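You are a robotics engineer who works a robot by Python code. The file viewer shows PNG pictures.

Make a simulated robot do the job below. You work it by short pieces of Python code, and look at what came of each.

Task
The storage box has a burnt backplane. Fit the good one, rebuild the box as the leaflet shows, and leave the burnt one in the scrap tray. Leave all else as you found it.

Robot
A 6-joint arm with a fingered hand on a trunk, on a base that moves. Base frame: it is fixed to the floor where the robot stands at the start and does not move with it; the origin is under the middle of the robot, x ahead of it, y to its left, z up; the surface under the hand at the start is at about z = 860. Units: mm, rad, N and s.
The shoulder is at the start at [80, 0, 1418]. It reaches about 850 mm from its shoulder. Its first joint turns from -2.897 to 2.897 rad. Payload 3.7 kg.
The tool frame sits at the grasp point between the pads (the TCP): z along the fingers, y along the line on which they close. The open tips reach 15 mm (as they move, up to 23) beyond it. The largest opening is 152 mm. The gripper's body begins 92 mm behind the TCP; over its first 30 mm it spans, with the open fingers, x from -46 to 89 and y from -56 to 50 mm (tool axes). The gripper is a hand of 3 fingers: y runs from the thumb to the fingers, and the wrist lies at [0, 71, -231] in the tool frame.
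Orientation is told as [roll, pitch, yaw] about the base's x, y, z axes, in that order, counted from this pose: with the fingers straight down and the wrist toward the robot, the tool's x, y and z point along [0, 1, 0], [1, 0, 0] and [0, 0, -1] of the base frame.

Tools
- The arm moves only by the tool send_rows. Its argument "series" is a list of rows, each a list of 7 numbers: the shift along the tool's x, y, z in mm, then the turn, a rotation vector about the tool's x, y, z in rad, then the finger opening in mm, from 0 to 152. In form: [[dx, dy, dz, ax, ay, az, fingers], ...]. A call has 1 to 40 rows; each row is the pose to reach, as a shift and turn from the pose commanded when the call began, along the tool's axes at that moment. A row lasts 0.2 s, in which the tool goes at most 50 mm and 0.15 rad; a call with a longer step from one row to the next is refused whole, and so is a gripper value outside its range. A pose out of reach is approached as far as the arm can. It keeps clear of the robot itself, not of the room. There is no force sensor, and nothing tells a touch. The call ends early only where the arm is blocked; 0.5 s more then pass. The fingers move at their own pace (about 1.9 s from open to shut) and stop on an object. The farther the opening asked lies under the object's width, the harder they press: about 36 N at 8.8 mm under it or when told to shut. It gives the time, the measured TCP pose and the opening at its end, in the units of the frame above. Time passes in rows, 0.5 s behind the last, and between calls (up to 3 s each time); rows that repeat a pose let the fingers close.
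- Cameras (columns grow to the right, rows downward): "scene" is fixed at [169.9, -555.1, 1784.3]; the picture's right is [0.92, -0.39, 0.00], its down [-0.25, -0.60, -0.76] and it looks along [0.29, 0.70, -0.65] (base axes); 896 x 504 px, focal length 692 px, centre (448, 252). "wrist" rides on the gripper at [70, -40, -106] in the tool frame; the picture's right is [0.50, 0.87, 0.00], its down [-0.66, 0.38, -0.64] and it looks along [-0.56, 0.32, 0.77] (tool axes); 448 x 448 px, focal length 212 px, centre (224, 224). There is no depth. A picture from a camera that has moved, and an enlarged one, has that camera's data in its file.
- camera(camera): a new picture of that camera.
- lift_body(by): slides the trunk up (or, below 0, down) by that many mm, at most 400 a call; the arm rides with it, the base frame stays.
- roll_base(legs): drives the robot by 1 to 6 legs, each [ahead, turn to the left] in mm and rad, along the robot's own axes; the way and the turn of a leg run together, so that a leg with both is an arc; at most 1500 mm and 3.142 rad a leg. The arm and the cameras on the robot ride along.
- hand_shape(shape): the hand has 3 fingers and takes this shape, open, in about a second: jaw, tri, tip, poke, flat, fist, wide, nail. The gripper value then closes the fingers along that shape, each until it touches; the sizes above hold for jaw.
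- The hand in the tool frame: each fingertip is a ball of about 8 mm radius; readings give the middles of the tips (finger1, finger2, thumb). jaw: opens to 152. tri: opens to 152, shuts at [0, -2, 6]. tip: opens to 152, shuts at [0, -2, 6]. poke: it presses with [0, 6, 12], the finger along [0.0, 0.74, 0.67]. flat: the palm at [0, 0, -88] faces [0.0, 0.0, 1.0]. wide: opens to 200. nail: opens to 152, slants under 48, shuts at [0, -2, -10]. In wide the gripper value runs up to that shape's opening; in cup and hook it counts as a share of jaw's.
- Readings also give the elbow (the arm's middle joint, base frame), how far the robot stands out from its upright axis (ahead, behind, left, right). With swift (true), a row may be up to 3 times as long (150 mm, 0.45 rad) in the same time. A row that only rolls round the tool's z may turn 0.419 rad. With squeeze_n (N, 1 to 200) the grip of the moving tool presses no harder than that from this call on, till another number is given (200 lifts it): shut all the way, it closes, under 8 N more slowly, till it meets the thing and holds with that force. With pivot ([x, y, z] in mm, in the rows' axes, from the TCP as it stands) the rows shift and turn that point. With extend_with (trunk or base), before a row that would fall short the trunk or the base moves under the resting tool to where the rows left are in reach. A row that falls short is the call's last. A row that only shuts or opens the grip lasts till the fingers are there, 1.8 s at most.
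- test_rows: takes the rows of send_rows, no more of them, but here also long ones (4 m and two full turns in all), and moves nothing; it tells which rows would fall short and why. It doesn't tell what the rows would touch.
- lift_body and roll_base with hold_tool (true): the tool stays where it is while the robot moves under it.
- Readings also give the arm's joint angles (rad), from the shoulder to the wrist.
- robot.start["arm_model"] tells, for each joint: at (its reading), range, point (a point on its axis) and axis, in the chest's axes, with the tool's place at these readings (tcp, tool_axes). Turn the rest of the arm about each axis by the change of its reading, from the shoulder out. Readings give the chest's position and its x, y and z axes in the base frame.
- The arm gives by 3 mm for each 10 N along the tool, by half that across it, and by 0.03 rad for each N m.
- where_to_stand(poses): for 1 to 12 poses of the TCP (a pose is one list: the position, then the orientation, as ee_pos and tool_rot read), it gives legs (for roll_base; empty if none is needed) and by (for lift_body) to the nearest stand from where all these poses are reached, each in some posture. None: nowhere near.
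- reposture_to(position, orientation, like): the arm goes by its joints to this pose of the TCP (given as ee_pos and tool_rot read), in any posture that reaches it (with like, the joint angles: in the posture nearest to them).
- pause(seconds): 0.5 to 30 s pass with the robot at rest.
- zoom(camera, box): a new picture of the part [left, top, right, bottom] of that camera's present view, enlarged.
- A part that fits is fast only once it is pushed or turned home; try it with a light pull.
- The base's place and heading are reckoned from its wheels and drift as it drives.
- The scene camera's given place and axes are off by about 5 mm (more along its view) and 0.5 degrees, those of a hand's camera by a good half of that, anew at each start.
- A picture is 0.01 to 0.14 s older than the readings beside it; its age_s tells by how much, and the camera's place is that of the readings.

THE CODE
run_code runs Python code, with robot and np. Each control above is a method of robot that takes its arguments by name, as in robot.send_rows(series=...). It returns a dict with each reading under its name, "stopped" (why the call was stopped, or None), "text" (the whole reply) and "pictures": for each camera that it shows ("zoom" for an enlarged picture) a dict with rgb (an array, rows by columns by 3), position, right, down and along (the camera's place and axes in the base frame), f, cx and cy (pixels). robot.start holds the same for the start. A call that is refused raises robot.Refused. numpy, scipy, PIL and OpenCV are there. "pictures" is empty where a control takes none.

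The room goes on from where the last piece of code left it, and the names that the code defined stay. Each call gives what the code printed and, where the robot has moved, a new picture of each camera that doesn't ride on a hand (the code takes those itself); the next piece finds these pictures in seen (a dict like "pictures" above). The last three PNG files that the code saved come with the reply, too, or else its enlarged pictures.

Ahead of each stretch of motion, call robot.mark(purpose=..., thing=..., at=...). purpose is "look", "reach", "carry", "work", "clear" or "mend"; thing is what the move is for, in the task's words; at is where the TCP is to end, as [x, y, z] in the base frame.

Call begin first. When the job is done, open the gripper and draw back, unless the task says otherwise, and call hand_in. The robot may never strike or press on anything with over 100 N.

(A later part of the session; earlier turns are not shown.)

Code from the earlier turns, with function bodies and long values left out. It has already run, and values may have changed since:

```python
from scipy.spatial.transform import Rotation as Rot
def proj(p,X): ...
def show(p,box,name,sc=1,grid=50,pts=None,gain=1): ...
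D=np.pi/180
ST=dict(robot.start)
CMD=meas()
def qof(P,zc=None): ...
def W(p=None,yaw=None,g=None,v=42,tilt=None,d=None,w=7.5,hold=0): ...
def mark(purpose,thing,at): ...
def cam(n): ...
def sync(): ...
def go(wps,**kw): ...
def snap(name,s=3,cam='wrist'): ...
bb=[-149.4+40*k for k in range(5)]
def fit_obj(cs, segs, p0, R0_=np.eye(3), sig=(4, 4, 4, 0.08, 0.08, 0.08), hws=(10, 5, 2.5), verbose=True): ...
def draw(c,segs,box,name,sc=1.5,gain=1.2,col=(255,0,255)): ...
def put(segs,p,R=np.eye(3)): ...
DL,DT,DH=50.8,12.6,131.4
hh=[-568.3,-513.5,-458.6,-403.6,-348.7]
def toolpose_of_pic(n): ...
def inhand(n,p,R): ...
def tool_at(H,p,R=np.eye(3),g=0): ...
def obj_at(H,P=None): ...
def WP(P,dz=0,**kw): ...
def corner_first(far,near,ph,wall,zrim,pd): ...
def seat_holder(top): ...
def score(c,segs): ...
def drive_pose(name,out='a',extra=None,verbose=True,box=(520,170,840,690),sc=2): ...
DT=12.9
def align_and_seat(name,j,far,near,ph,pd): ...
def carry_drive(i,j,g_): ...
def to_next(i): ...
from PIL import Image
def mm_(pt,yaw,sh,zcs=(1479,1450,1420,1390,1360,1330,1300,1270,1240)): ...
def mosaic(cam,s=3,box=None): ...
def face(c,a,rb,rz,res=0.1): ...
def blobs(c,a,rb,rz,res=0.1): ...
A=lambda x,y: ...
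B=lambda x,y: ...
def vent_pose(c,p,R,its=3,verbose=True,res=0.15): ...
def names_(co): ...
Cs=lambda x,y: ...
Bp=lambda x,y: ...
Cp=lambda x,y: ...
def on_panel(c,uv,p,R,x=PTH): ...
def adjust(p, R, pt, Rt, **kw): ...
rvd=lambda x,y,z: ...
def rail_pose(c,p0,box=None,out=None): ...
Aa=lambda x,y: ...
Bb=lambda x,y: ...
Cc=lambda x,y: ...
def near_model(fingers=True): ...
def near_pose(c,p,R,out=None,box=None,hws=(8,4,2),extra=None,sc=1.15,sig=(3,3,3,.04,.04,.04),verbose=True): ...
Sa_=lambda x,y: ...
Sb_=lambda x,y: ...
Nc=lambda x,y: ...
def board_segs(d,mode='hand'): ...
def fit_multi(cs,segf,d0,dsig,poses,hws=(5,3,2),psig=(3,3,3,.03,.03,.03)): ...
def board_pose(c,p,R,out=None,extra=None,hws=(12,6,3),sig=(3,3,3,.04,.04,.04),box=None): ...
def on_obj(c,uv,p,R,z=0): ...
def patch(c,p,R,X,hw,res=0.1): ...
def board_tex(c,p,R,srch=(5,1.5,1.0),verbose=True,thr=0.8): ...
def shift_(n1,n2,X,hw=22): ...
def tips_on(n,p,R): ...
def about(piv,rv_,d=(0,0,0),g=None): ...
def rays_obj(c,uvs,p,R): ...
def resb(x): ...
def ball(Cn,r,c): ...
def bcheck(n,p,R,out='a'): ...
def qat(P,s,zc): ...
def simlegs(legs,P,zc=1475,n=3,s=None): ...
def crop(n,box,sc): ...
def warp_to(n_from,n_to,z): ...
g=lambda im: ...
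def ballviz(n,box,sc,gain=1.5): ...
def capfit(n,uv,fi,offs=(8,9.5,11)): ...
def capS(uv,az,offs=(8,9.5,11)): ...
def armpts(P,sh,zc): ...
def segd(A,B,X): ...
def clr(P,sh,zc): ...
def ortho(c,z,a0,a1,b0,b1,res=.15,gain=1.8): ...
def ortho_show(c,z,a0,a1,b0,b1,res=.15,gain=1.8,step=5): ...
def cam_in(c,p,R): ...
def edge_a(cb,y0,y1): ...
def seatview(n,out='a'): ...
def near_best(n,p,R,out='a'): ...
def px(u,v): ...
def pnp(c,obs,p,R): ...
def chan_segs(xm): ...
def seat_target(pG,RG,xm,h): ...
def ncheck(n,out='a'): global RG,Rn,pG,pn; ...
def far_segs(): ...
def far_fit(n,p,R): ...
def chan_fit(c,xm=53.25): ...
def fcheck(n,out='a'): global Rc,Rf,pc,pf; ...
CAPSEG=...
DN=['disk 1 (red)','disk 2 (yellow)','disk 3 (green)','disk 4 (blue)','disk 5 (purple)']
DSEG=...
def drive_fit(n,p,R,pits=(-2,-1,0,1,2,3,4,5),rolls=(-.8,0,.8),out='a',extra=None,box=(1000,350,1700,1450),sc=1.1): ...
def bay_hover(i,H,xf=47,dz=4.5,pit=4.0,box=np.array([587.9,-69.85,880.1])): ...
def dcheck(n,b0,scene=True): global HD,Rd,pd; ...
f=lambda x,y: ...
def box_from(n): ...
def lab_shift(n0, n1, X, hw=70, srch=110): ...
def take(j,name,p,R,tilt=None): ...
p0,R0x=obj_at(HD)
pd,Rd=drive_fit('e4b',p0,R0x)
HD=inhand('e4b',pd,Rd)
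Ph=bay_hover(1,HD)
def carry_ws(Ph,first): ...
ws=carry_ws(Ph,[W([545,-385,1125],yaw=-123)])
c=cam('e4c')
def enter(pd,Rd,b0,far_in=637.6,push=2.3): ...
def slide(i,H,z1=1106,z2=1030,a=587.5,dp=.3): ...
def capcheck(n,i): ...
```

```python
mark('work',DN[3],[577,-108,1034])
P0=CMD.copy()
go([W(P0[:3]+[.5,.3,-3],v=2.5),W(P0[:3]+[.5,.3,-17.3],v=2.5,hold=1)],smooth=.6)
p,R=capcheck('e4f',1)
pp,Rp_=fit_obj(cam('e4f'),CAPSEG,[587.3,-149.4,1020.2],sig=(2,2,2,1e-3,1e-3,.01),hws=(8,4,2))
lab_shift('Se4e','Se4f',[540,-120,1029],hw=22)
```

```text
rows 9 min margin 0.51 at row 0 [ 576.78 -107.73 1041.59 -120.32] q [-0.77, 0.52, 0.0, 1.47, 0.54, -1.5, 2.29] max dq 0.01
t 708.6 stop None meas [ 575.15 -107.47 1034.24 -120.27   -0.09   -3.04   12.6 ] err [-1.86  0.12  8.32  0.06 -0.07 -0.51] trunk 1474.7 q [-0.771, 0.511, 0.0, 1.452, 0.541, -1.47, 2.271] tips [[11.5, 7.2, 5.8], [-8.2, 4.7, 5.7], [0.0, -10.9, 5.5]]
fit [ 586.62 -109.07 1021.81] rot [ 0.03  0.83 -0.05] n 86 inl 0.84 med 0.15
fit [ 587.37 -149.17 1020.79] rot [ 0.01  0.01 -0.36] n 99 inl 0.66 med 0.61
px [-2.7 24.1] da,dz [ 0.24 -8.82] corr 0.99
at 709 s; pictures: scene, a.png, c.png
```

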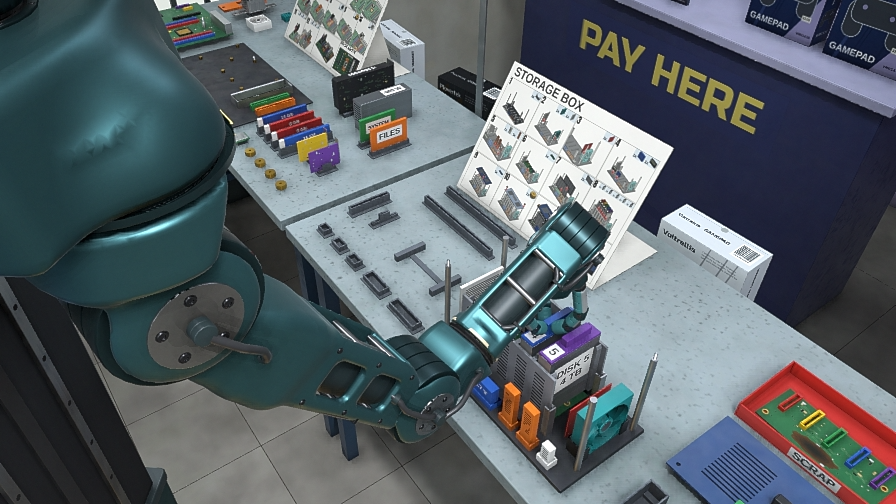

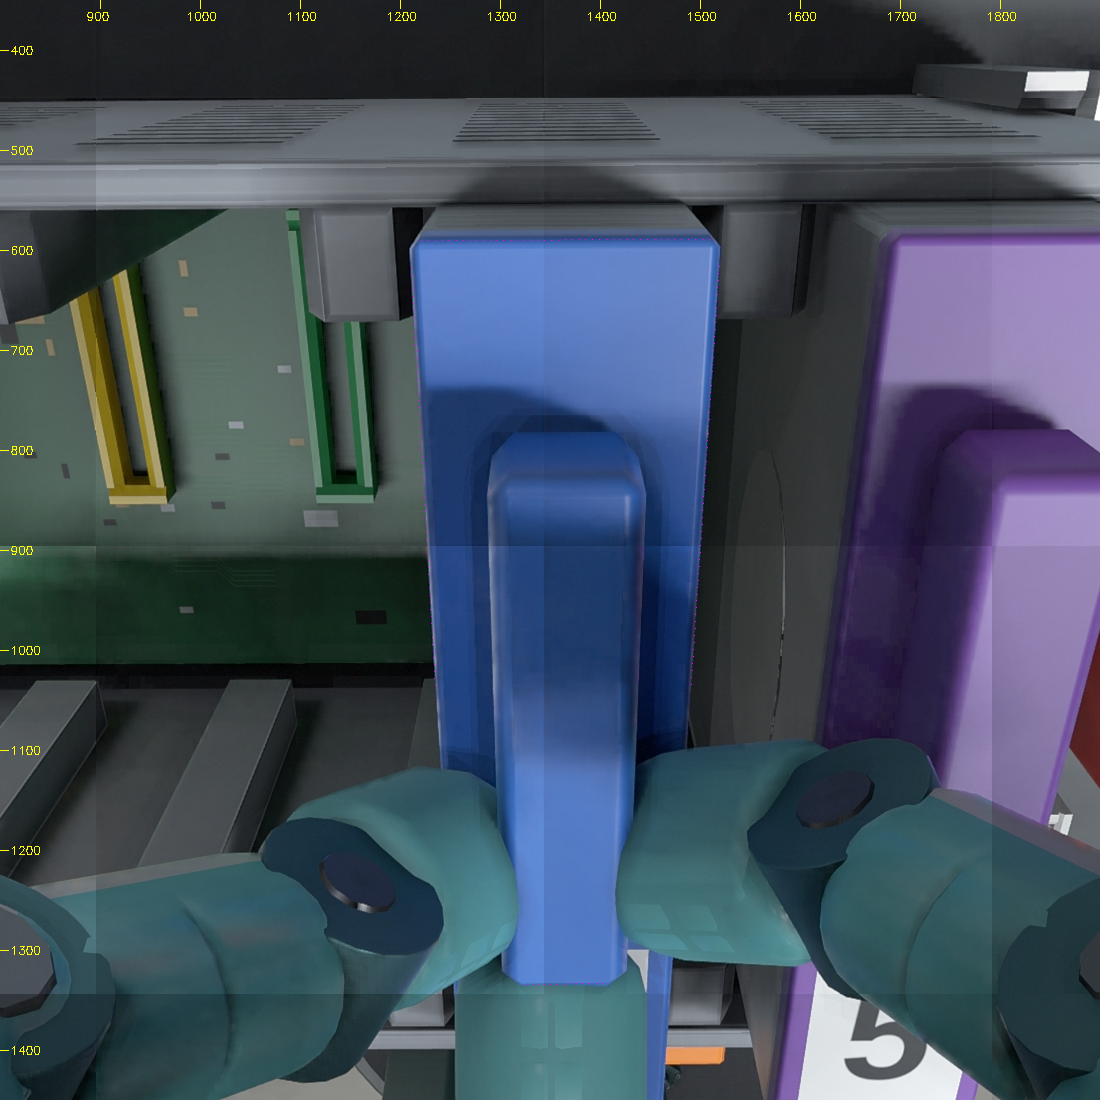

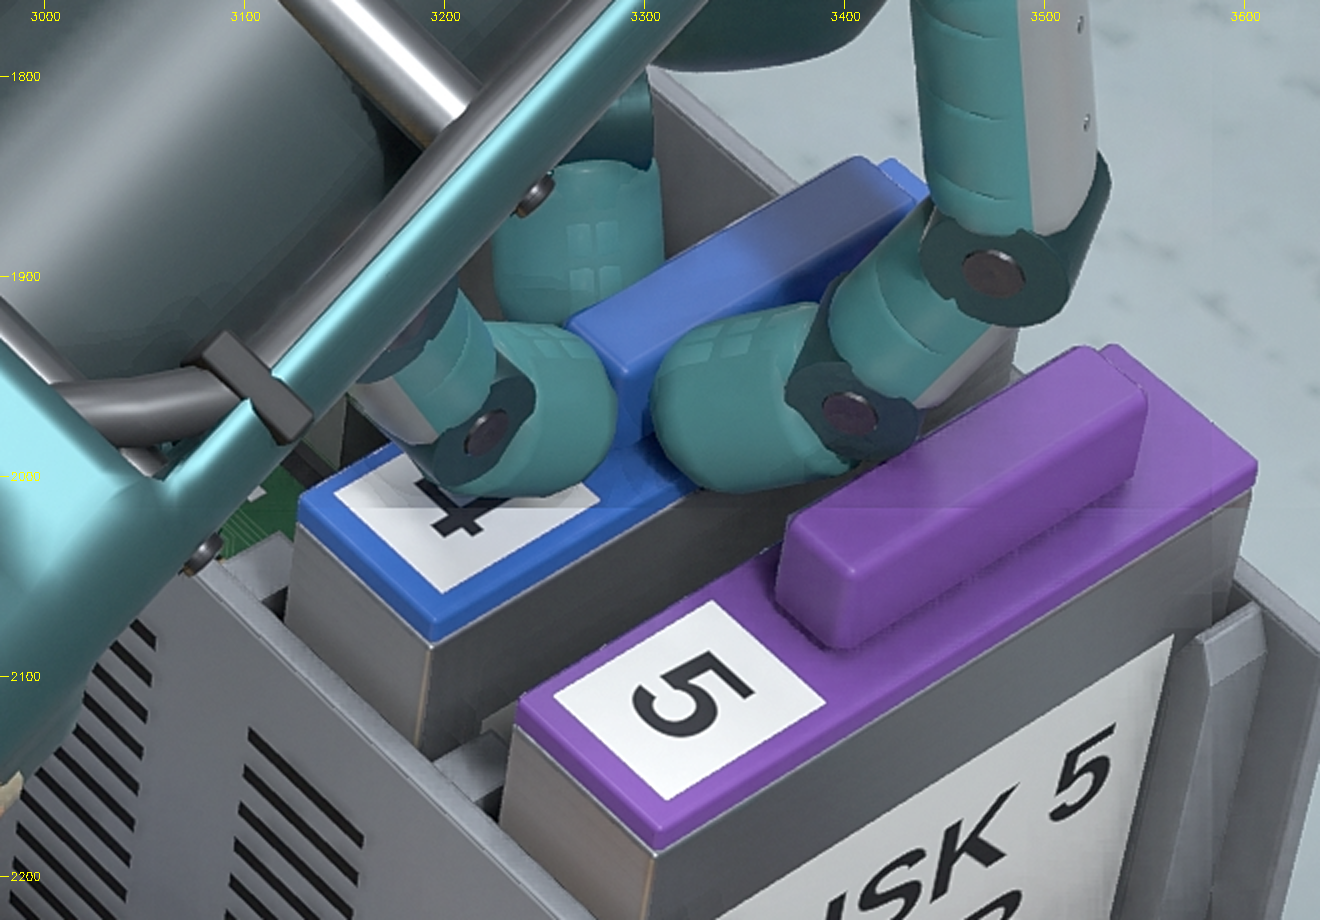

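```python
def pull_release(i,n,zc):
    go([W([CMD[0],CMD[1],zc+2.3],v=3.5,hold=1)],smooth=.6)
    snap('S'+n+'p',6,'scene');s=lab_shift('S'+n,'S'+n+'p',[540,bb[i]-11,1020],hw=22)
    assert abs(s[1])<.4,s
    mark('clear',DN[4-i],[CMD[0],CMD[1],1075])
    go([W(CMD[:3]+[0,0,-1.5],g=27,hold=2)],smooth=.5);assert ST['finger_gap']>22
def to_holder(j,dry=False,tilt=(0,0),z=1052):
    mark('reach',DN[j],[531,hh[j],1020])
    return go([W([CMD[0],CMD[1],1062],v=14),W([574,CMD[1]-35,1092],tilt=[0,0],yaw=-120,v=30),W([548,-310,1092]),W([533,hh[j]+14,z+16],tilt=tilt),W([532,hh[j],z],v=20)],dry=dry)
pull_release(1,'e4f',1034.0)
to_holder(2)
snap('e3a',6);c=cam('e3a');p,R=fit_obj(c,CAPSEG,[536.6,-458.3,1005.4],sig=(2,2,.5,1e-3,1e-3,.01),hws=(10,4,2))
draw(c,put(CAPSEG,p,R),(1000,350,1700,1650),'a',sc=1,gain=1.3);print(toolpose_of_pic('e3a')[0])
m=snap('Se3a',6,'scene');u=proj(cam('Se3a'),[588,bb[1],1010]);show(m,(u[0]-330,u[1]-220,u[0]+330,u[1]+240),'c',sc=2,grid=100,gain=1.3)
```

```text
rows 5 min margin 0.53 at row 3 [ 577.01 -107.59 1036.3  -120.32] q [-0.77, 0.53, 0.0, 1.44, 0.54, -1.48, 2.27] max dq 0.01
t 710.1 stop None meas [ 575.93 -107.88 1034.16 -120.24   -0.19   -2.44   12.  ] err [-1.08 -0.29 -2.14  0.08 -0.18  0.08] trunk 1473.6 q [-0.771, 0.515, 0.0, 1.457, 0.539, -1.485, 2.279] tips [[11.5, 7.2, 5.8], [-8.2, 4.7, 5.7], [0.0, -10.9, 5.5]]
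px [ 0. -0.] da,dz [0.   0.01] corr 1.00
rows 5 min margin 0.52 at row 0 [ 577.01 -107.59 1035.75 -120.32] q [-0.77, 0.52, 0.0, 1.45, 0.54, -1.48, 2.28] max dq 0.00
t 713.2 stop None meas [ 577.13 -106.74 1035.53 -120.2    -0.05   -2.54   27.3 ] err [ 0.12  0.85  0.73  0.13 -0.04 -0.01] trunk 1473.4 q [-0.77, 0.522, 0.0, 1.447, 0.543, -1.482, 2.276] tips [[18.9, 10.4, 6.2], [-16.8, 11.2, 5.8], [-0.5, -21.9, 6.1]]
rows 14 min margin 0.10 at row 9 [ 542.14 -362.59 1082.62 -120.  ] q [-0.21, 0.63, 0.0, 1.44, 0.75, -1.9, 1.95] max dq 0.12
t 716.5 stop None meas [ 531.69 -460.17 1053.64 -120.25   -0.04    0.12   27.2 ] err [-0.31 -1.57  1.64 -0.25 -0.04  0.12] trunk 1474.9 q [-0.035, 0.74, 0.0, 1.11, 0.726, -1.85, 1.677] tips [[18.9, 10.4, 6.2], [-20.0, 11.1, 6.6], [-0.5, -21.9, 6.1]]
fit [ 536.2  -459.56 1004.75] rot [-0.   -0.03 -0.  ] n 96 inl 0.57 med 0.60
[ 531.98 -459.85 1053.52]
at 717 s; pictures: scene, a.png, c.png
```

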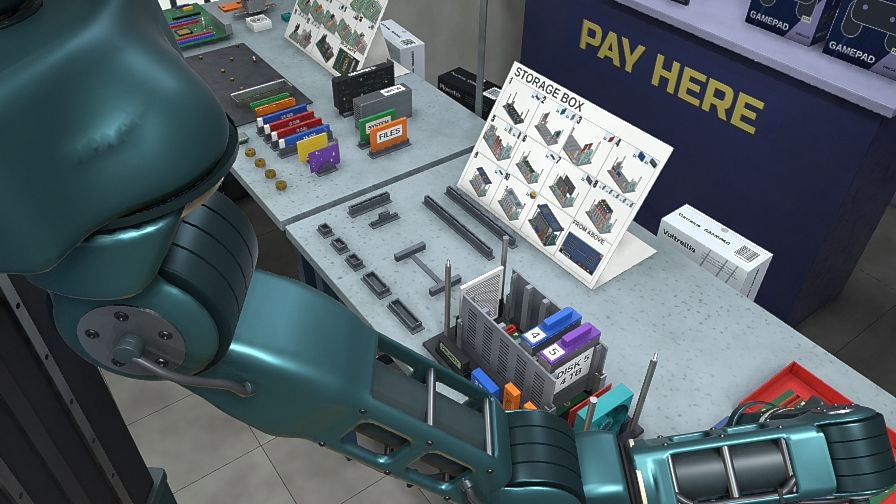

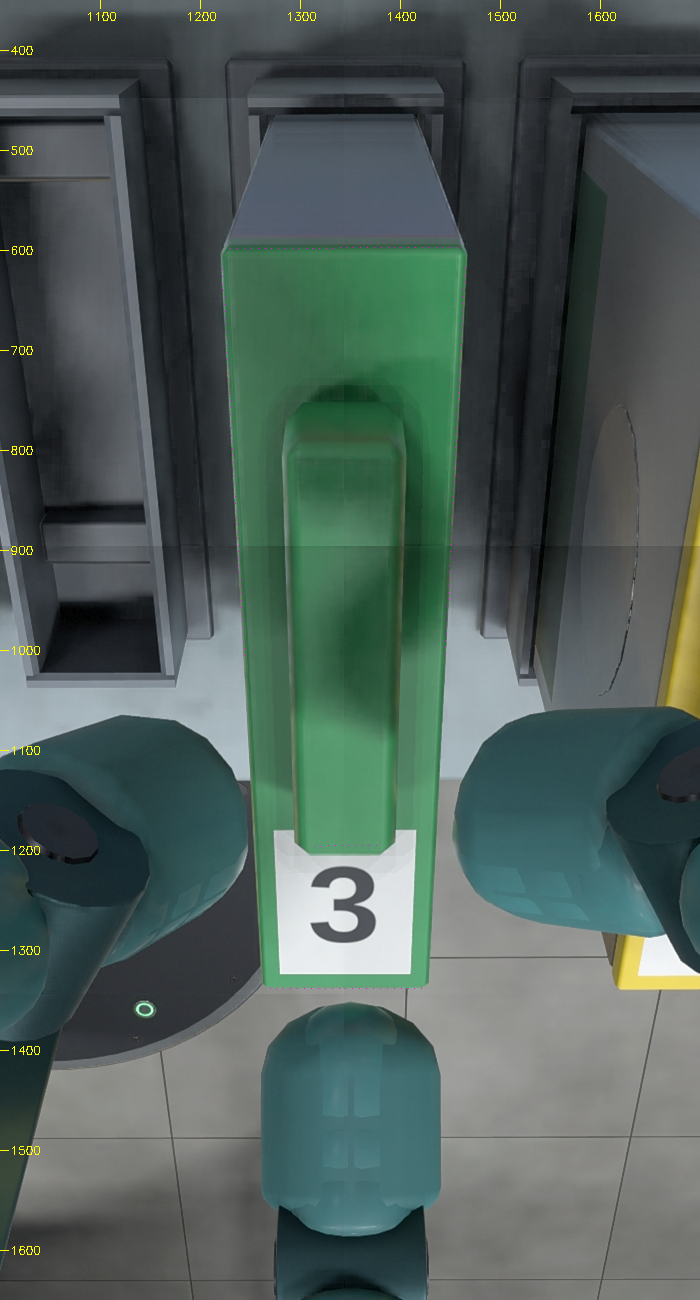

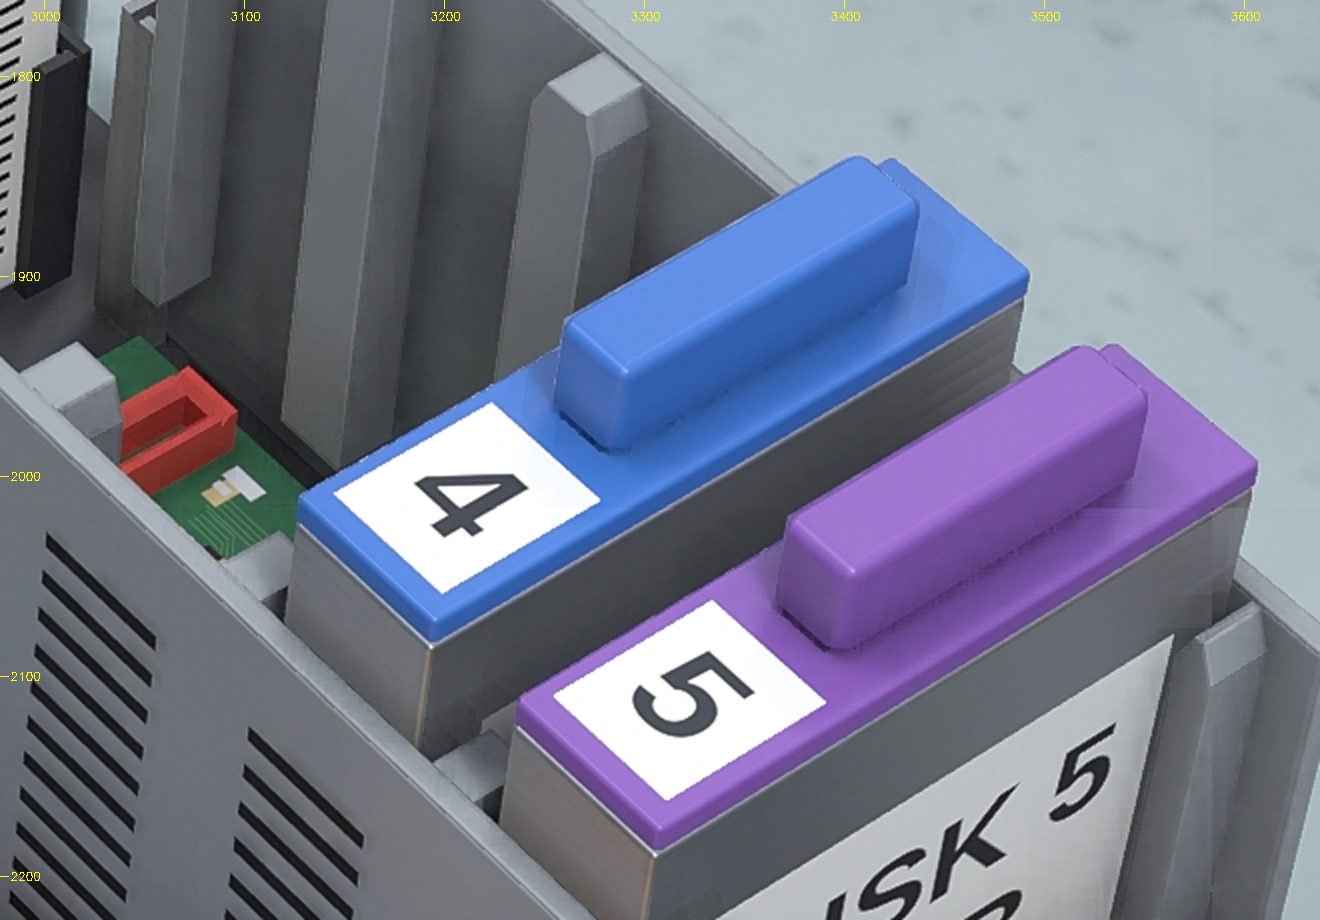

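```python
sync();print(CMD)
g_=take(2,'e3a',p+[0,0,.5],R)
snap('e3b',6);p0,R0x=obj_at(HD);pd,Rd=drive_fit('e3b',p0,R0x,pits=(-2,-1,0,1,2));HD=inhand('e3b',pd,Rd);print(HD[0],Rot.from_matrix(Rd).as_rotvec()/D, pd-toolpose_of_pic('e3b')[0])
sync();Ph=bay_hover(2,HD);print(Ph,CMD)
def carry_ws(Ph,first):
    return first+[W([572,-302,1200],yaw=-133),W([578,-235,1203],yaw=-131),W([Ph[0],Ph[1]-42,1201],yaw=-126,tilt=Ph[4:6]*.5),W([Ph[0],Ph[1]-4,1196],yaw=Ph[3]-3,tilt=Ph[4:6]),WP(Ph,18,v=20),WP(Ph,v=8)]
def showpath(ws):
    Ps=go(ws,dry=True)
    for P in Ps:
        p_,R_=obj_at(HD,P);cs=np.array([p_+R_@[sx*DL,sy*DT,-DH] for sx in(-1,1) for sy in (-1,1)]);print(P[:6].round(1),'lowest',cs[:,2].min().round(1),'b',cs[:,1].min().round(1),cs[:,1].max().round(1),'a',cs[:,0].min().round(1),cs[:,0].max().round(1),round(qof(P)[1],2))
ws=carry_ws(Ph,[W([542,-425,1105],yaw=-122)]);showpath(ws)
```

```text
[ 531.87 -458.67 1052.15 -120.02   -0.02    0.03   27.  ]
grip at [ 530.39 -458.38 1018.88]
rows 6 min margin 0.17 at row 0 [ 531.53 -458.6  1048.44 -120.02] q [-0.04, 0.73, 0.0, 1.1, 0.72, -1.84, 1.66] max dq 0.02
t 718.0 stop None meas [ 529.87 -458.56 1020.2  -120.15    0.04    0.18   27.2 ] err [-0.52 -0.19  1.32 -0.14  0.05  0.14] trunk 1474.3 q [-0.035, 0.724, 0.0, 1.012, 0.709, -1.768, 1.6] tips [[18.9, 10.4, 6.2], [-19.0, 10.4, 6.8], [-0.5, -21.9, 6.1]]
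t 719.6 stop None meas [ 528.5  -460.11 1019.33 -120.33   -0.28   -0.1    14.7 ] err [-1.88 -1.73  0.45 -0.32 -0.27 -0.14] trunk 1473.1 q [-0.033, 0.717, 0.0, 1.025, 0.707, -1.766, 1.6] tips [[11.3, 7.2, 4.2], [-7.1, 3.9, 2.8], [-0.1, -11.3, 3.4]]
[13.4  8.1 11.3]
Traceback (most recent call last):
  File "code241", line 2, in <module>
    g_=take(2,'e3a',p+[0,0,.5],R)
  File "code233", line 6, in take
    rr=np.linalg.norm(np.array(ST['fingertips'])[:,:2],axis=1);print(rr);assert rr.min()>8.5 and rr.max()<18,rr
                                                                                ^^^^^^^^^^^^^^^^^^^^^^^^^^^^
AssertionError: [13.4  8.1 11.3]
at 720 s; pictures: scene
```

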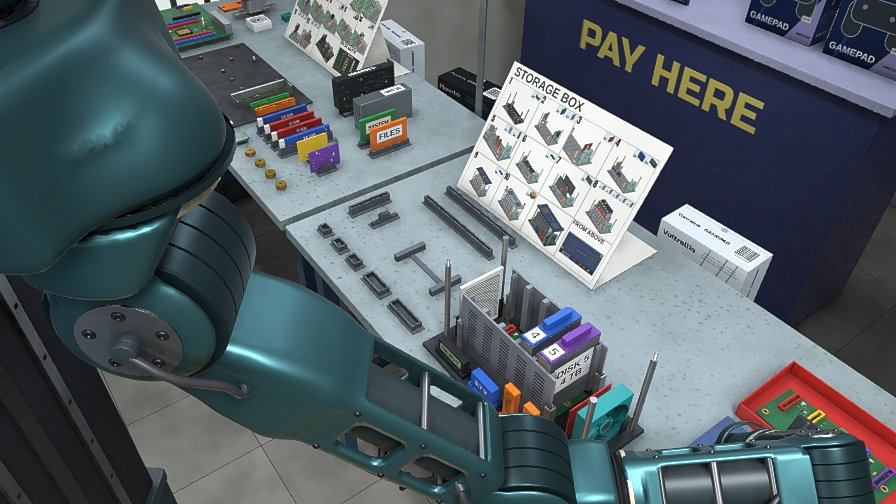

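```python
snap('e3g',6);c=cam('e3g');p,R=fit_obj(c,DSEG[3:],[536.2,-459.3,1005.2],sig=(2,2,1,.01,.01,.01),hws=(8,4,2))
draw(c,put(DSEG[3:],p,R),(1000,350,1700,1550),'a',sc=1.1,gain=1.3);print(p-toolpose_of_pic('e3g')[0])
show(cam('e4b'),(1000,350,1700,1550),'b',sc=1.1,gain=1.3,grid=100)
```

```text
fit [ 537.   -458.79 1005.32] rot [ 0.  -0.  -0.4] n 17 inl 0.82 med 0.09
[  8.41   1.21 -13.98]
at 720 s; pictures: a.png, b.png
```

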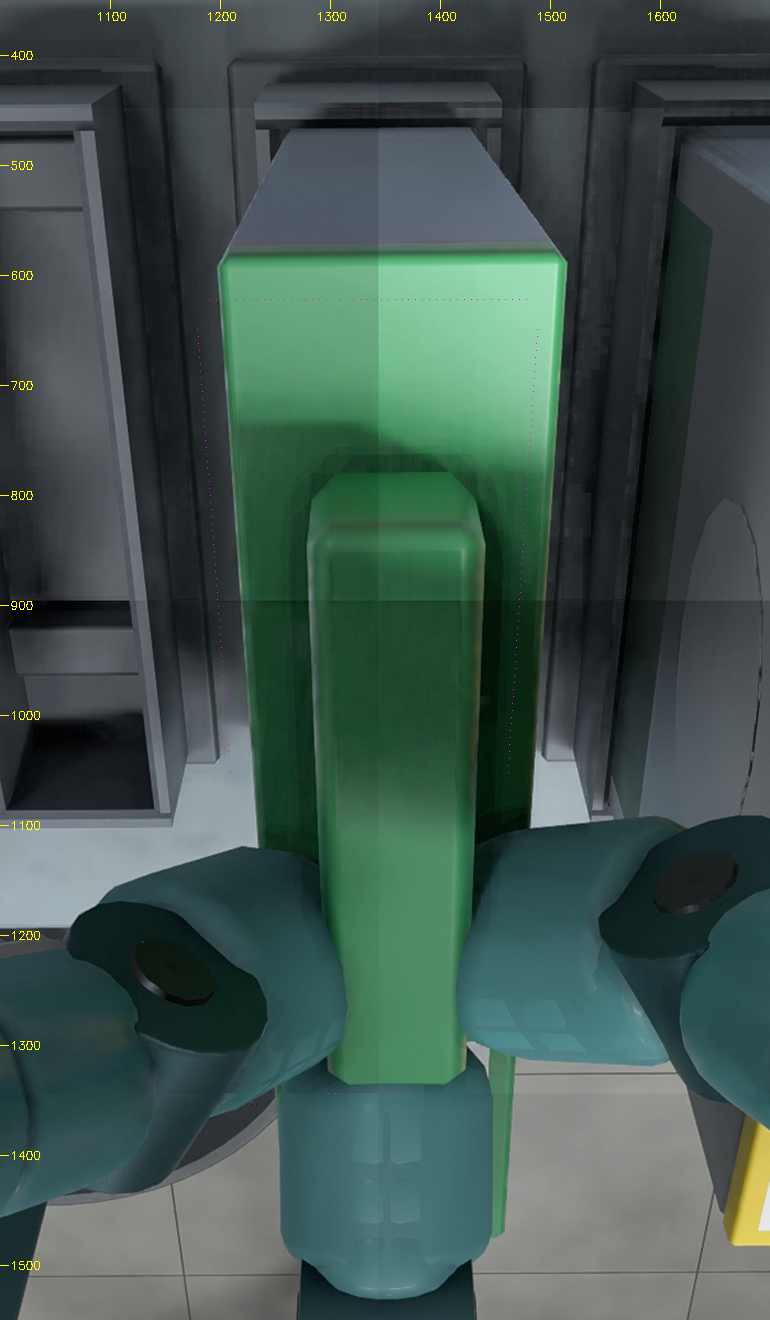

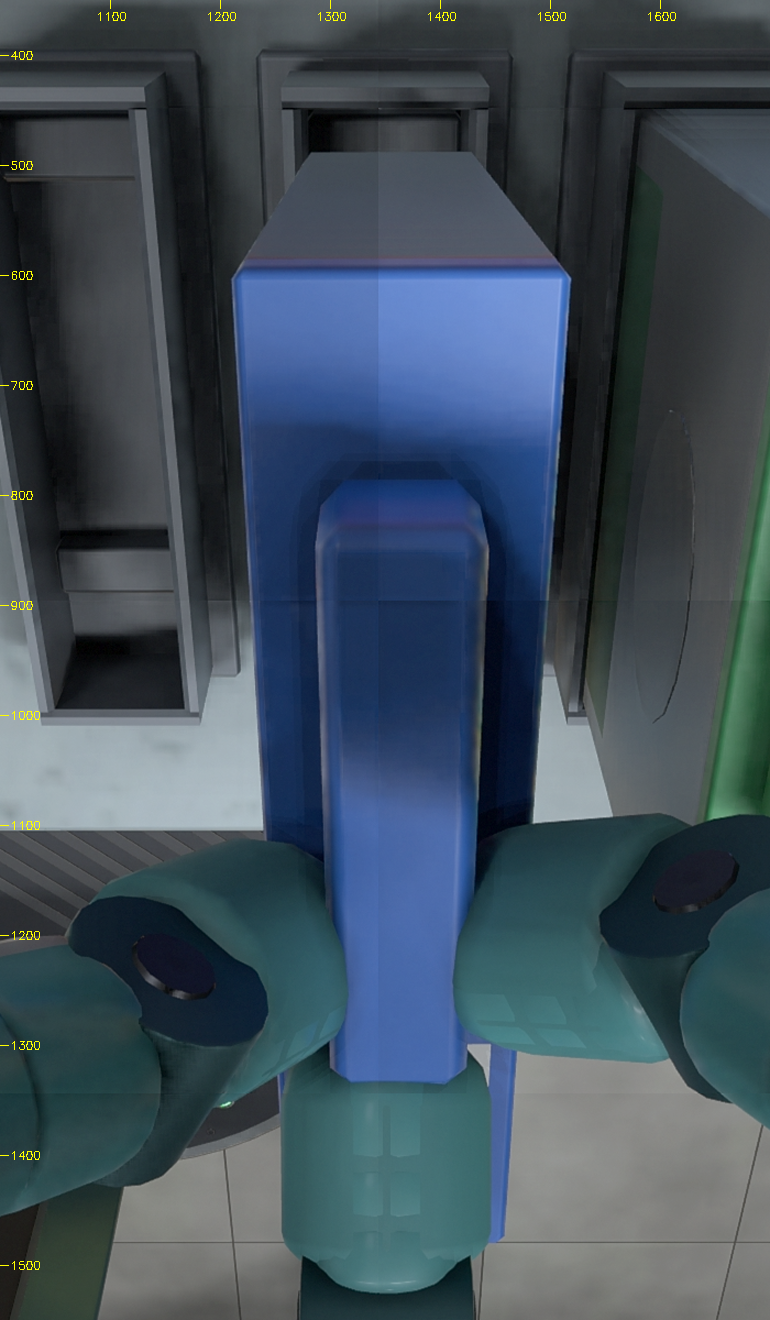

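```python
mark('carry',DN[2],[577,bb[2],1034])
g_=CMD[:3].copy()
go([W(g_+[0,0,8],v=4),W(g_+[0,0,44],v=10)],smooth=1)
snap('e3b',6);p0,R0x=obj_at(HD);pd,Rd=drive_fit('e3b',p0,R0x,pits=(-2,-1,0,1,2));HD=inhand('e3b',pd,Rd);print(HD[0],Rot.from_matrix(Rd).as_rotvec()/D, pd-toolpose_of_pic('e3b')[0])
sync();Ph=bay_hover(2,HD);print(Ph,CMD)
def carry_ws(Ph,first):
    return first+[W([572,-302,1200],yaw=-133),W([578,-235,1203],yaw=-131),W([Ph[0],Ph[1]-42,1201],yaw=-126,tilt=Ph[4:6]*.5),W([Ph[0],Ph[1]-4,1196],yaw=Ph[3]-3,tilt=Ph[4:6]),WP(Ph,18,v=20),WP(Ph,v=8)]
def showpath(ws):
    Ps=go(ws,dry=True)
    for P in Ps:
        p_,R_=obj_at(HD,P);cs=np.array([p_+R_@[sx*DL,sy*DT,-DH] for sx in(-1,1) for sy in (-1,1)]);print(P[:6].round(1),'lowest',cs[:,2].min().round(1),'b',cs[:,1].min().round(1),cs[:,1].max().round(1),'a',cs[:,0].min().round(1),cs[:,0].max().round(1),round(qof(P)[1],2))
ws=carry_ws(Ph,[W([542,-425,1105],yaw=-122)]);showpath(ws)
```

```text
rows 7 min margin 0.13 at row 6 [ 530.39 -458.38 1062.88 -120.  ] q [-0.04, 0.75, 0.0, 1.14, 0.73, -1.87, 1.7] max dq 0.03
t 722.2 stop None meas [ 531.08 -457.71 1063.38 -120.12    0.      0.14   14.6 ] err [ 0.69  0.67  0.5  -0.12  0.02  0.11] trunk 1474.6 q [-0.037, 0.738, 0.0, 1.152, 0.735, -1.881, 1.705] tips [[11.3, 7.2, 4.2], [-7.1, 3.9, 2.8], [-0.1, -11.3, 3.4]]
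fit [ 541.72 -459.44 1049.73] rot [0.29 4.47 1.22] n 101 inl 0.86 med 0.25
scores [(45, np.float64(4.5)), (39, np.float64(0.9)), (38, np.float64(0.9)), (38, np.float64(2.8)), (38, np.float64(4.7)), (34, np.float64(5.2)), (34, np.float64(4.7)), (32, np.float64(1.0))]
[10.08 -3.88 13.55] [0.29 4.47 1.22] [ 10.63  -1.71 -13.58]
[ 582.69  -67.84 1150.71 -121.35   -0.31   -0.3     0.  ] [ 530.43 -458.19 1063.03 -120.     -0.02    0.      0.  ]
rows 16 min margin 0.04 at row 5 [ 571.44 -298.01 1195.84 -132.17] q [-0.37, 0.77, 0.0, 1.64, 0.68, -1.97, 2.43] max dq 0.15
every row is in reach
fingertips at the last pose, as now bent (base frame): [[588.0, 66.0, 1147.0], [571.0, 74.0, 1148.0], [582.0, 86.0, 1147.0]]
[ 533.3 -450.1 1073.3 -120.5   -0.     0. ] lowest 924.8 b -465.0 -437.6 a 483.2 584.9 0.11
[ 540.8 -427.  1100.1 -122.    -0.     0. ] lowest 951.6 b -441.7 -414.8 a 490.7 592.3 0.08
[ 548.9 -396.7 1126.8 -124.5   -0.     0. ] lowest 978.4 b -413.7 -382.4 a 498.3 600.9 0.06
[ 556.7 -364.6 1151.7 -127.4   -0.     0. ] lowest 1003.2 b -384.0 -347.7 a 505.6 609.1 0.05
[ 564.6 -332.4 1176.5 -130.3   -0.     0. ] lowest 1028.1 b -354.3 -313.2 a 513.1 617.2 0.04
[ 571.4 -298.  1195.8 -132.2   -0.     0. ] lowest 1047.4 b -321.6 -277.2 a 519.8 624.1 0.04
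[ 575.8 -258.5 1201.9 -131.7   -0.     0. ] lowest 1053.4 b -281.6 -238.1 a 524.2 628.5 0.05
[ 578.6 -217.2 1202.6 -130.3   -0.    -0. ] lowest 1054.2 b -239.2 -198.0 a 527.1 631.2 0.06
[ 580.2 -175.8 1202.1 -128.6   -0.1   -0.1] lowest 1053.7 b -196.5 -158.1 a 529.1 632.9 0.09
[ 581.7 -134.4 1201.3 -127.    -0.1   -0.1] lowest 1053.0 b -153.8 -118.3 a 531.0 634.4 0.12
[ 582.6  -94.4 1198.1 -125.3   -0.2   -0.2] lowest 1049.9 b -112.6 -79.9 a 532.4 635.3 0.16
[ 582.7  -72.  1186.1 -123.3   -0.3   -0.3] lowest 1038.0 b -88.6 -59.4 a 533.1 635.3 0.2
[ 582.7  -68.3 1170.1 -121.7   -0.3   -0.3] lowest 1022.0 b -83.6 -57.1 a 533.5 635.0 0.23
[ 582.7  -67.8 1160.2 -121.4   -0.3   -0.3] lowest 1012.1 b -82.8 -56.9 a 533.5 634.9 0.25
[ 582.7  -67.8 1153.3 -121.4   -0.3   -0.3] lowest 1005.2 b -82.8 -56.9 a 533.5 634.9 0.27
[ 582.7  -67.8 1150.7 -121.4   -0.3   -0.3] lowest 1002.6 b -82.8 -56.9 a 533.5 634.9 0.28
at 722 s; pictures: scene, a.png
```

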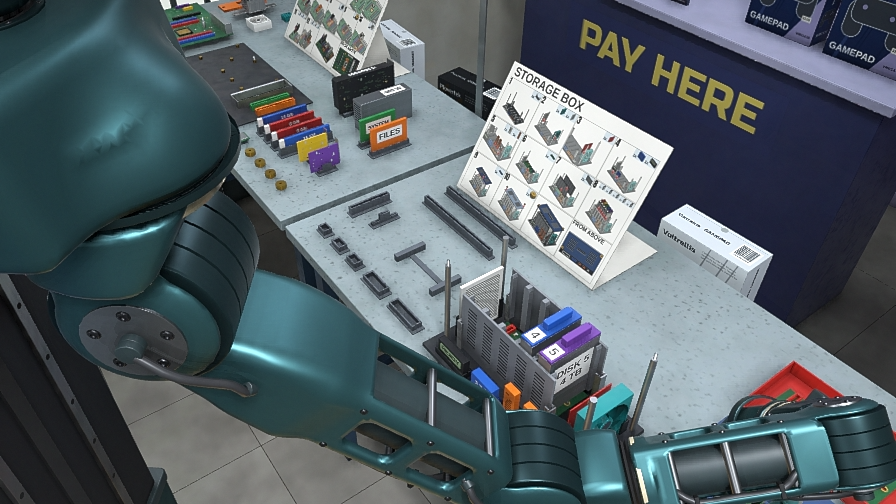

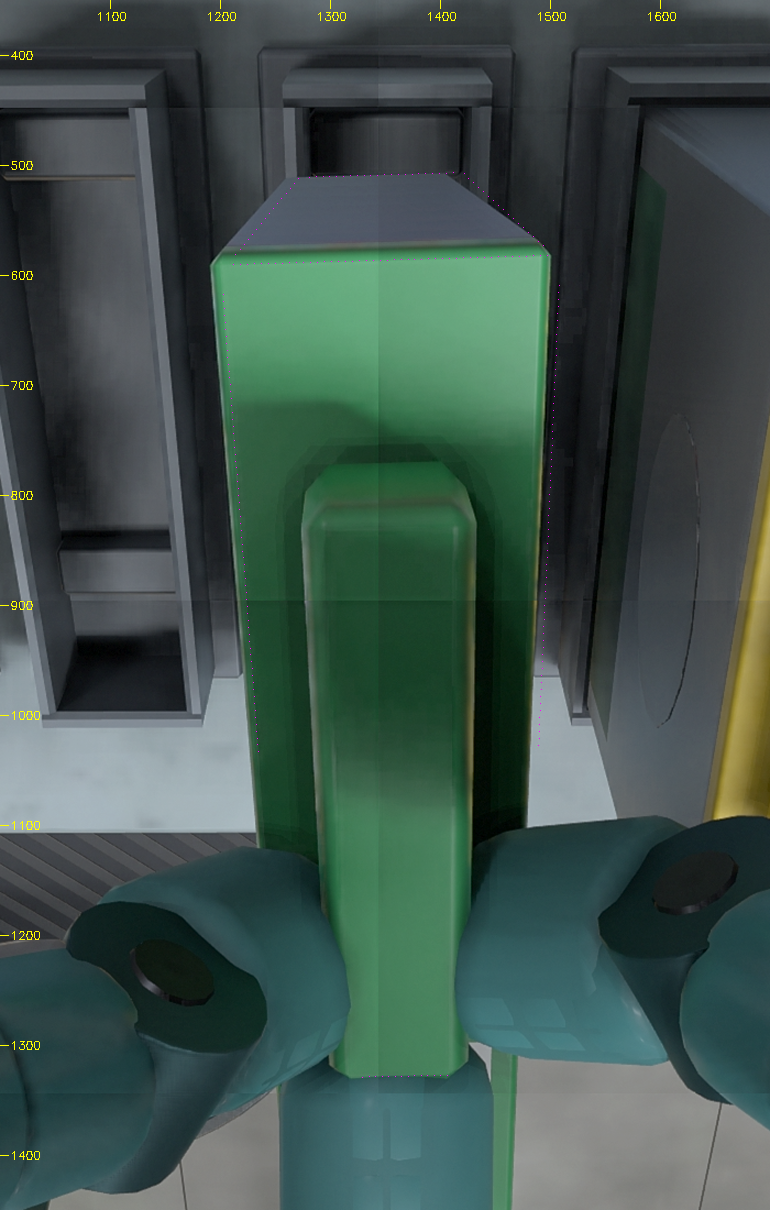

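```python
def drive_fit2(n,p,R,pits=(-1,0,1),dbs=(-1.6,-.8,0,.8,1.6),out='a'):
    c=cam(n);res=[];piv=p+R@[-5,0,9]
    for pt in pits:
        for db in dbs:
          for yw in (-1,0,1):
            dR=rvd(0,pt,yw);p0=piv+dR@(p-piv)+[0,db,0];R0_=dR@R
            try: p_,R_=fit_obj(c,DSEG,p0,R0_,sig=(2,2,1,.03,.03,.02),hws=(7,3.5,2),verbose=False)
            except Exception: continue
            res.append((score(c,put(DSEG[:3],p_,R_))+.5*score(c,put(DSEG[3:],p_,R_)),p_,R_))
    res.sort(key=lambda r:-r[0]);s,p,R=res[0]
    p,R=fit_obj(c,DSEG,p,R,sig=(2,2,1,.03,.03,.02),hws=(2.5,2))
    print('scores',[(round(r[0]),round(float(Rot.from_matrix(r[2]).as_rotvec()[1]/D),1)) for r in res[:8]])
    if out: draw(c,put(DSEG,p,R),(1000,350,1700,1450),out,sc=1.1,gain=1.3)
    return p,R
pd,Rd=drive_fit2('e3b',pd,Rd);HD=inhand('e3b',pd,Rd)
def bay_hover(i,H,xf=48.0,dz=4.5,pit=4.0,box=np.array([587.9,-69.6,880.1])):
    R=rvd(0,pit,0);far=box+[xf,bb[i]+69.4,118+dz];return tool_at(H,far-R@[DL,0,-DH],R,0)
Ph=bay_hover(2,HD,xf=47);print(Ph)
assert abs(Ph[1]+68.5)<2 and abs(Ph[0]-583)<3
ws=carry_ws(Ph,[W([542,-425,1105],yaw=-122)]);go(ws)
def dcheck(n,b0,scene=True):
    global pd,Rd,HD
    snap(n,6);c=cam(n);p,R=obj_at(HD,None);x,Rt_=toolpose_of_pic(n);p=x+Rt_@HD[0];R=Rt_@HD[1]
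    pd,Rd=drive_fit2(n,p,R,pits=(-1.2,0,1.2),dbs=(-.8,0,.8),out=None);HD=inhand(n,pd,Rd);print('in hand',HD[0],'far',pd+Rd@[DL,0,-DH],'near',pd+Rd@[-DL,0,-DH])
    Image.fromarray(np.vstack([ortho_show(c,998.1,620,655,b0-60,b0+60,.08,1.4,step=2),ortho_show(c,998.1,526,551,b0-60,b0+60,.08,1.4,step=2)])).save('b.png')
    draw(c,put(DSEG,pd,Rd),(800,300,1900,1450),'a',sc=1.0,gain=1.3)
    if scene:
        m=snap('S'+n,6,'scene');u=proj(cam('S'+n),[588,b0,1000]);show(m,(u[0]-330,u[1]-220,u[0]+330,u[1]+240),'c',sc=2,grid=100,gain=1.3)
dcheck('e3c',bb[2])
```

```text
fit [ 542.38 -458.68 1050.52] rot [0.86 4.74 1.19] n 128 inl 0.91 med 0.20
scores [(69, 4.7), (68, 4.7), (59, 4.5), (58, 4.5), (58, 4.5), (58, 4.5), (58, 4.5), (58, 4.5)]
[ 581.97  -68.23 1149.85 -121.3    -0.88   -0.56    0.  ]
rows 16 min margin 0.04 at row 5 [ 571.5  -297.56 1195.98 -132.18] q [-0.37, 0.77, 0.0, 1.64, 0.68, -1.97, 2.43] max dq 0.15
t 725.9 stop None meas [ 582.48  -67.77 1150.16 -121.24   -0.82   -0.28   14.2 ] err [0.51 0.46 0.31 0.06 0.06 0.28] trunk 1474.7 q [-0.859, 0.714, 0.0, 1.559, 0.49, -1.738, 2.522] tips [[11.3, 7.2, 4.2], [-7.1, 3.9, 2.8], [-0.1, -11.3, 3.4]]
fit [ 593.95  -68.91 1137.18] rot [0.11 3.63 0.14] n 130 inl 0.89 med 0.25
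scores [(66, 3.6), (66, 3.6), (66, 3.6), (66, 3.6), (66, 3.6), (65, 3.6), (65, 3.6), (65, 3.6)]
in hand [10.66 -5.09 12.78] far [ 636.33  -68.54 1002.83] near [ 534.93  -68.8  1009.26]
at 726 s; pictures: scene, b.png, a.png, c.png
```

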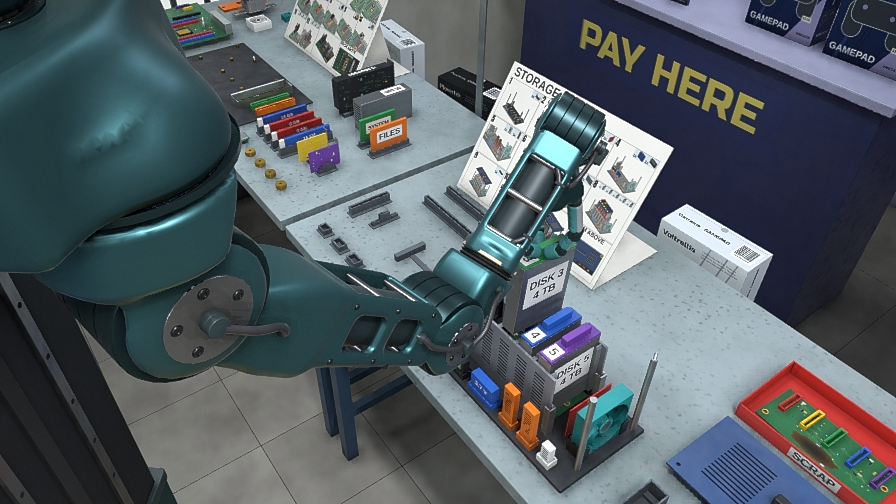

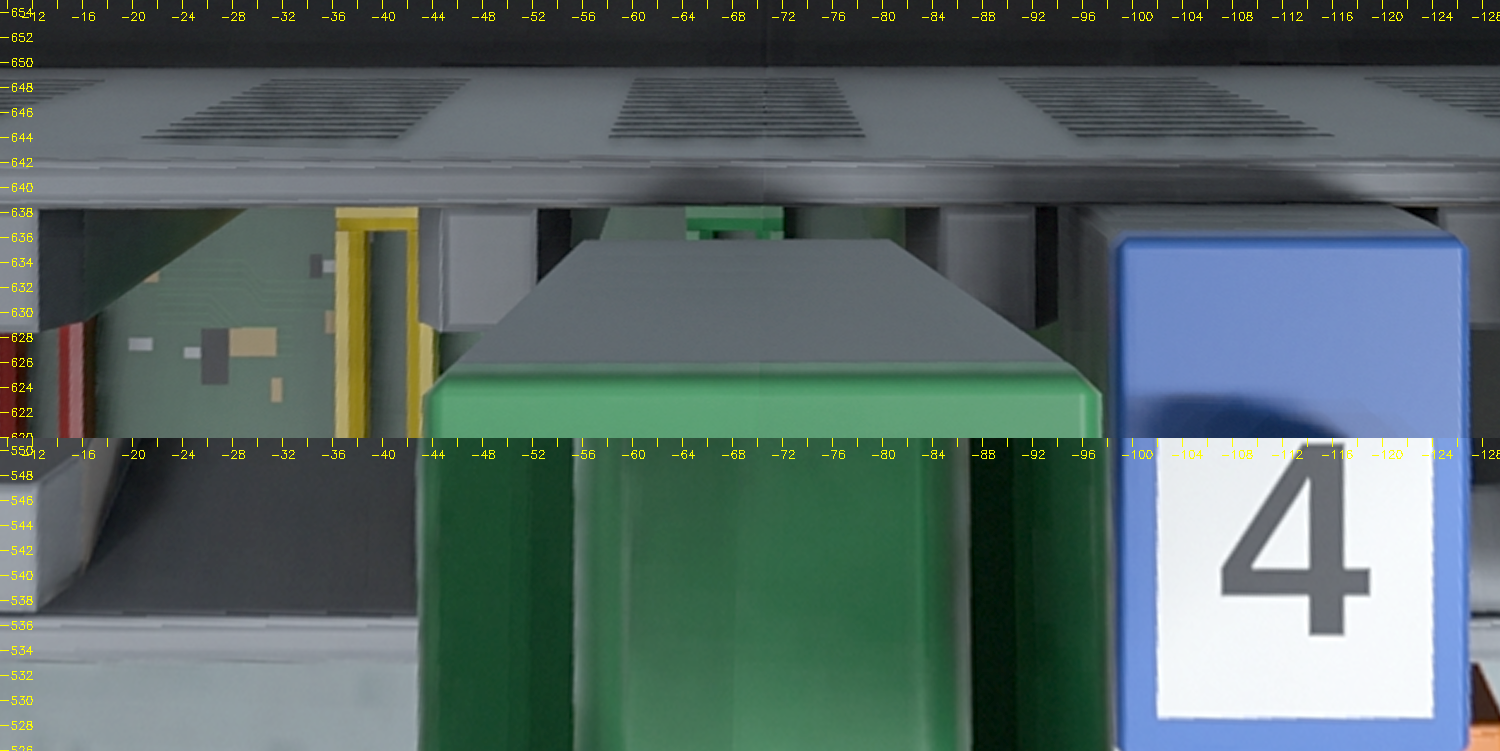

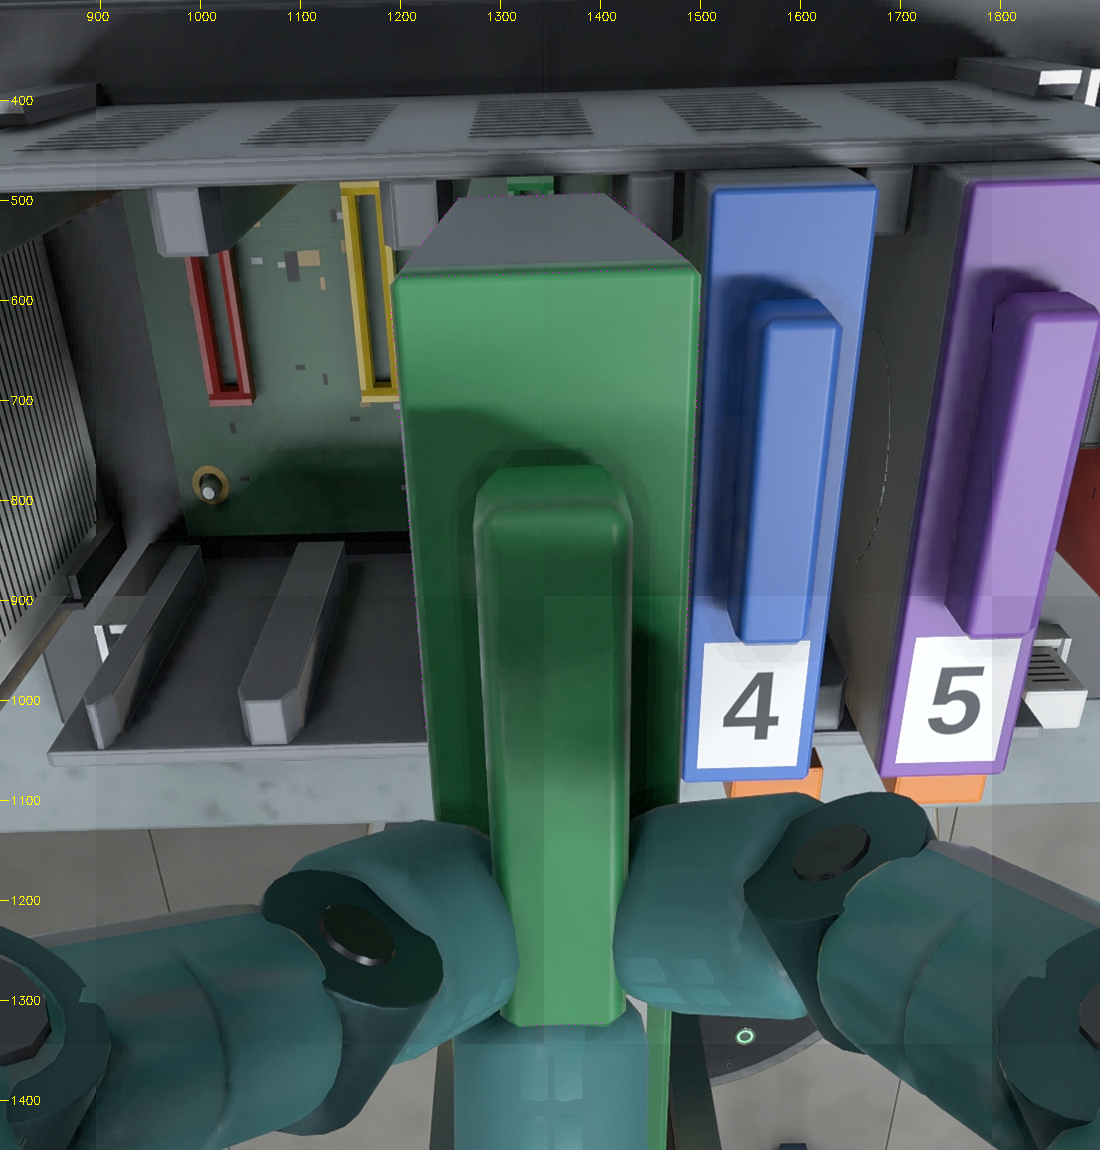

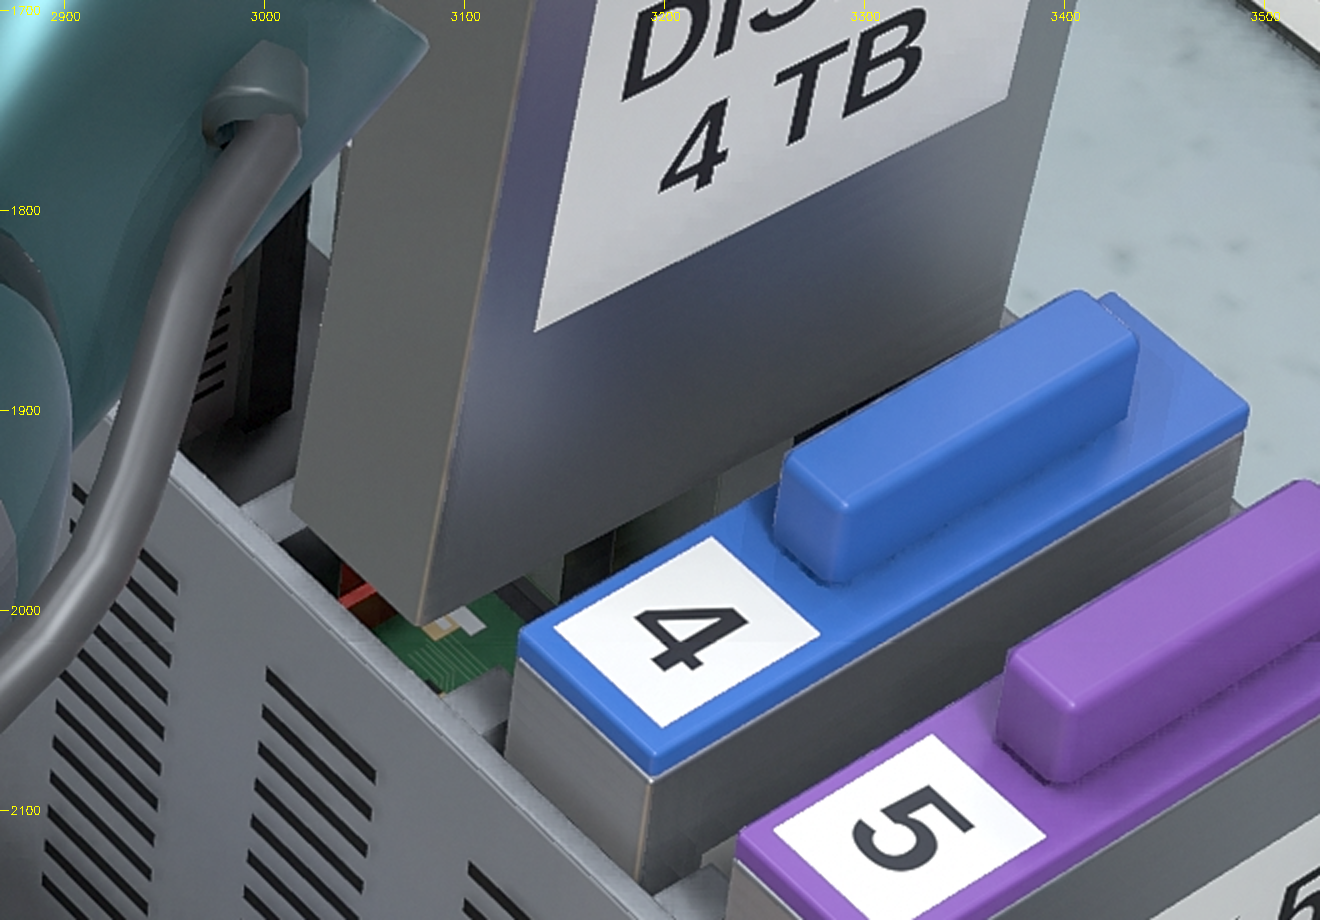

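```python
enter(pd,Rd,-68.6,far_in=638.4,push=2.0)
dcheck('e3d',bb[2])
```

```text
[ 0.   -0.06 -7.83] [ 4.07 -0.06 -7.83]
rows 10 min margin 0.28 at row 0 [ 581.97  -68.24 1148.1  -121.3 ] q [-0.86, 0.71, 0.0, 1.56, 0.49, -1.73, 2.52] max dq 0.03
t 728.4 stop None meas [ 581.95  -68.36 1134.96 -121.17   -1.08   -2.29   14.2 ] err [ 0.64 -0.07  0.85  0.13 -0.2   0.21] trunk 1474.7 q [-0.864, 0.67, 0.0, 1.581, 0.475, -1.691, 2.492] tips [[11.3, 7.2, 4.2], [-7.1, 3.9, 2.8], [-0.1, -11.3, 3.4]]
fit [ 593.82  -69.52 1122.52] rot [0.14 2.58 0.29] n 128 inl 0.98 med 0.20
scores [(75, 2.6), (75, 2.6), (75, 2.6), (74, 2.6), (74, 2.6), (74, 2.6), (51, 2.6), (51, 2.6)]
in hand [10.48 -4.99 12.86] far [638.65 -68.95 988.97] near [537.15 -69.48 993.55]
at 728 s; pictures: scene, b.png, a.png, c.png
```

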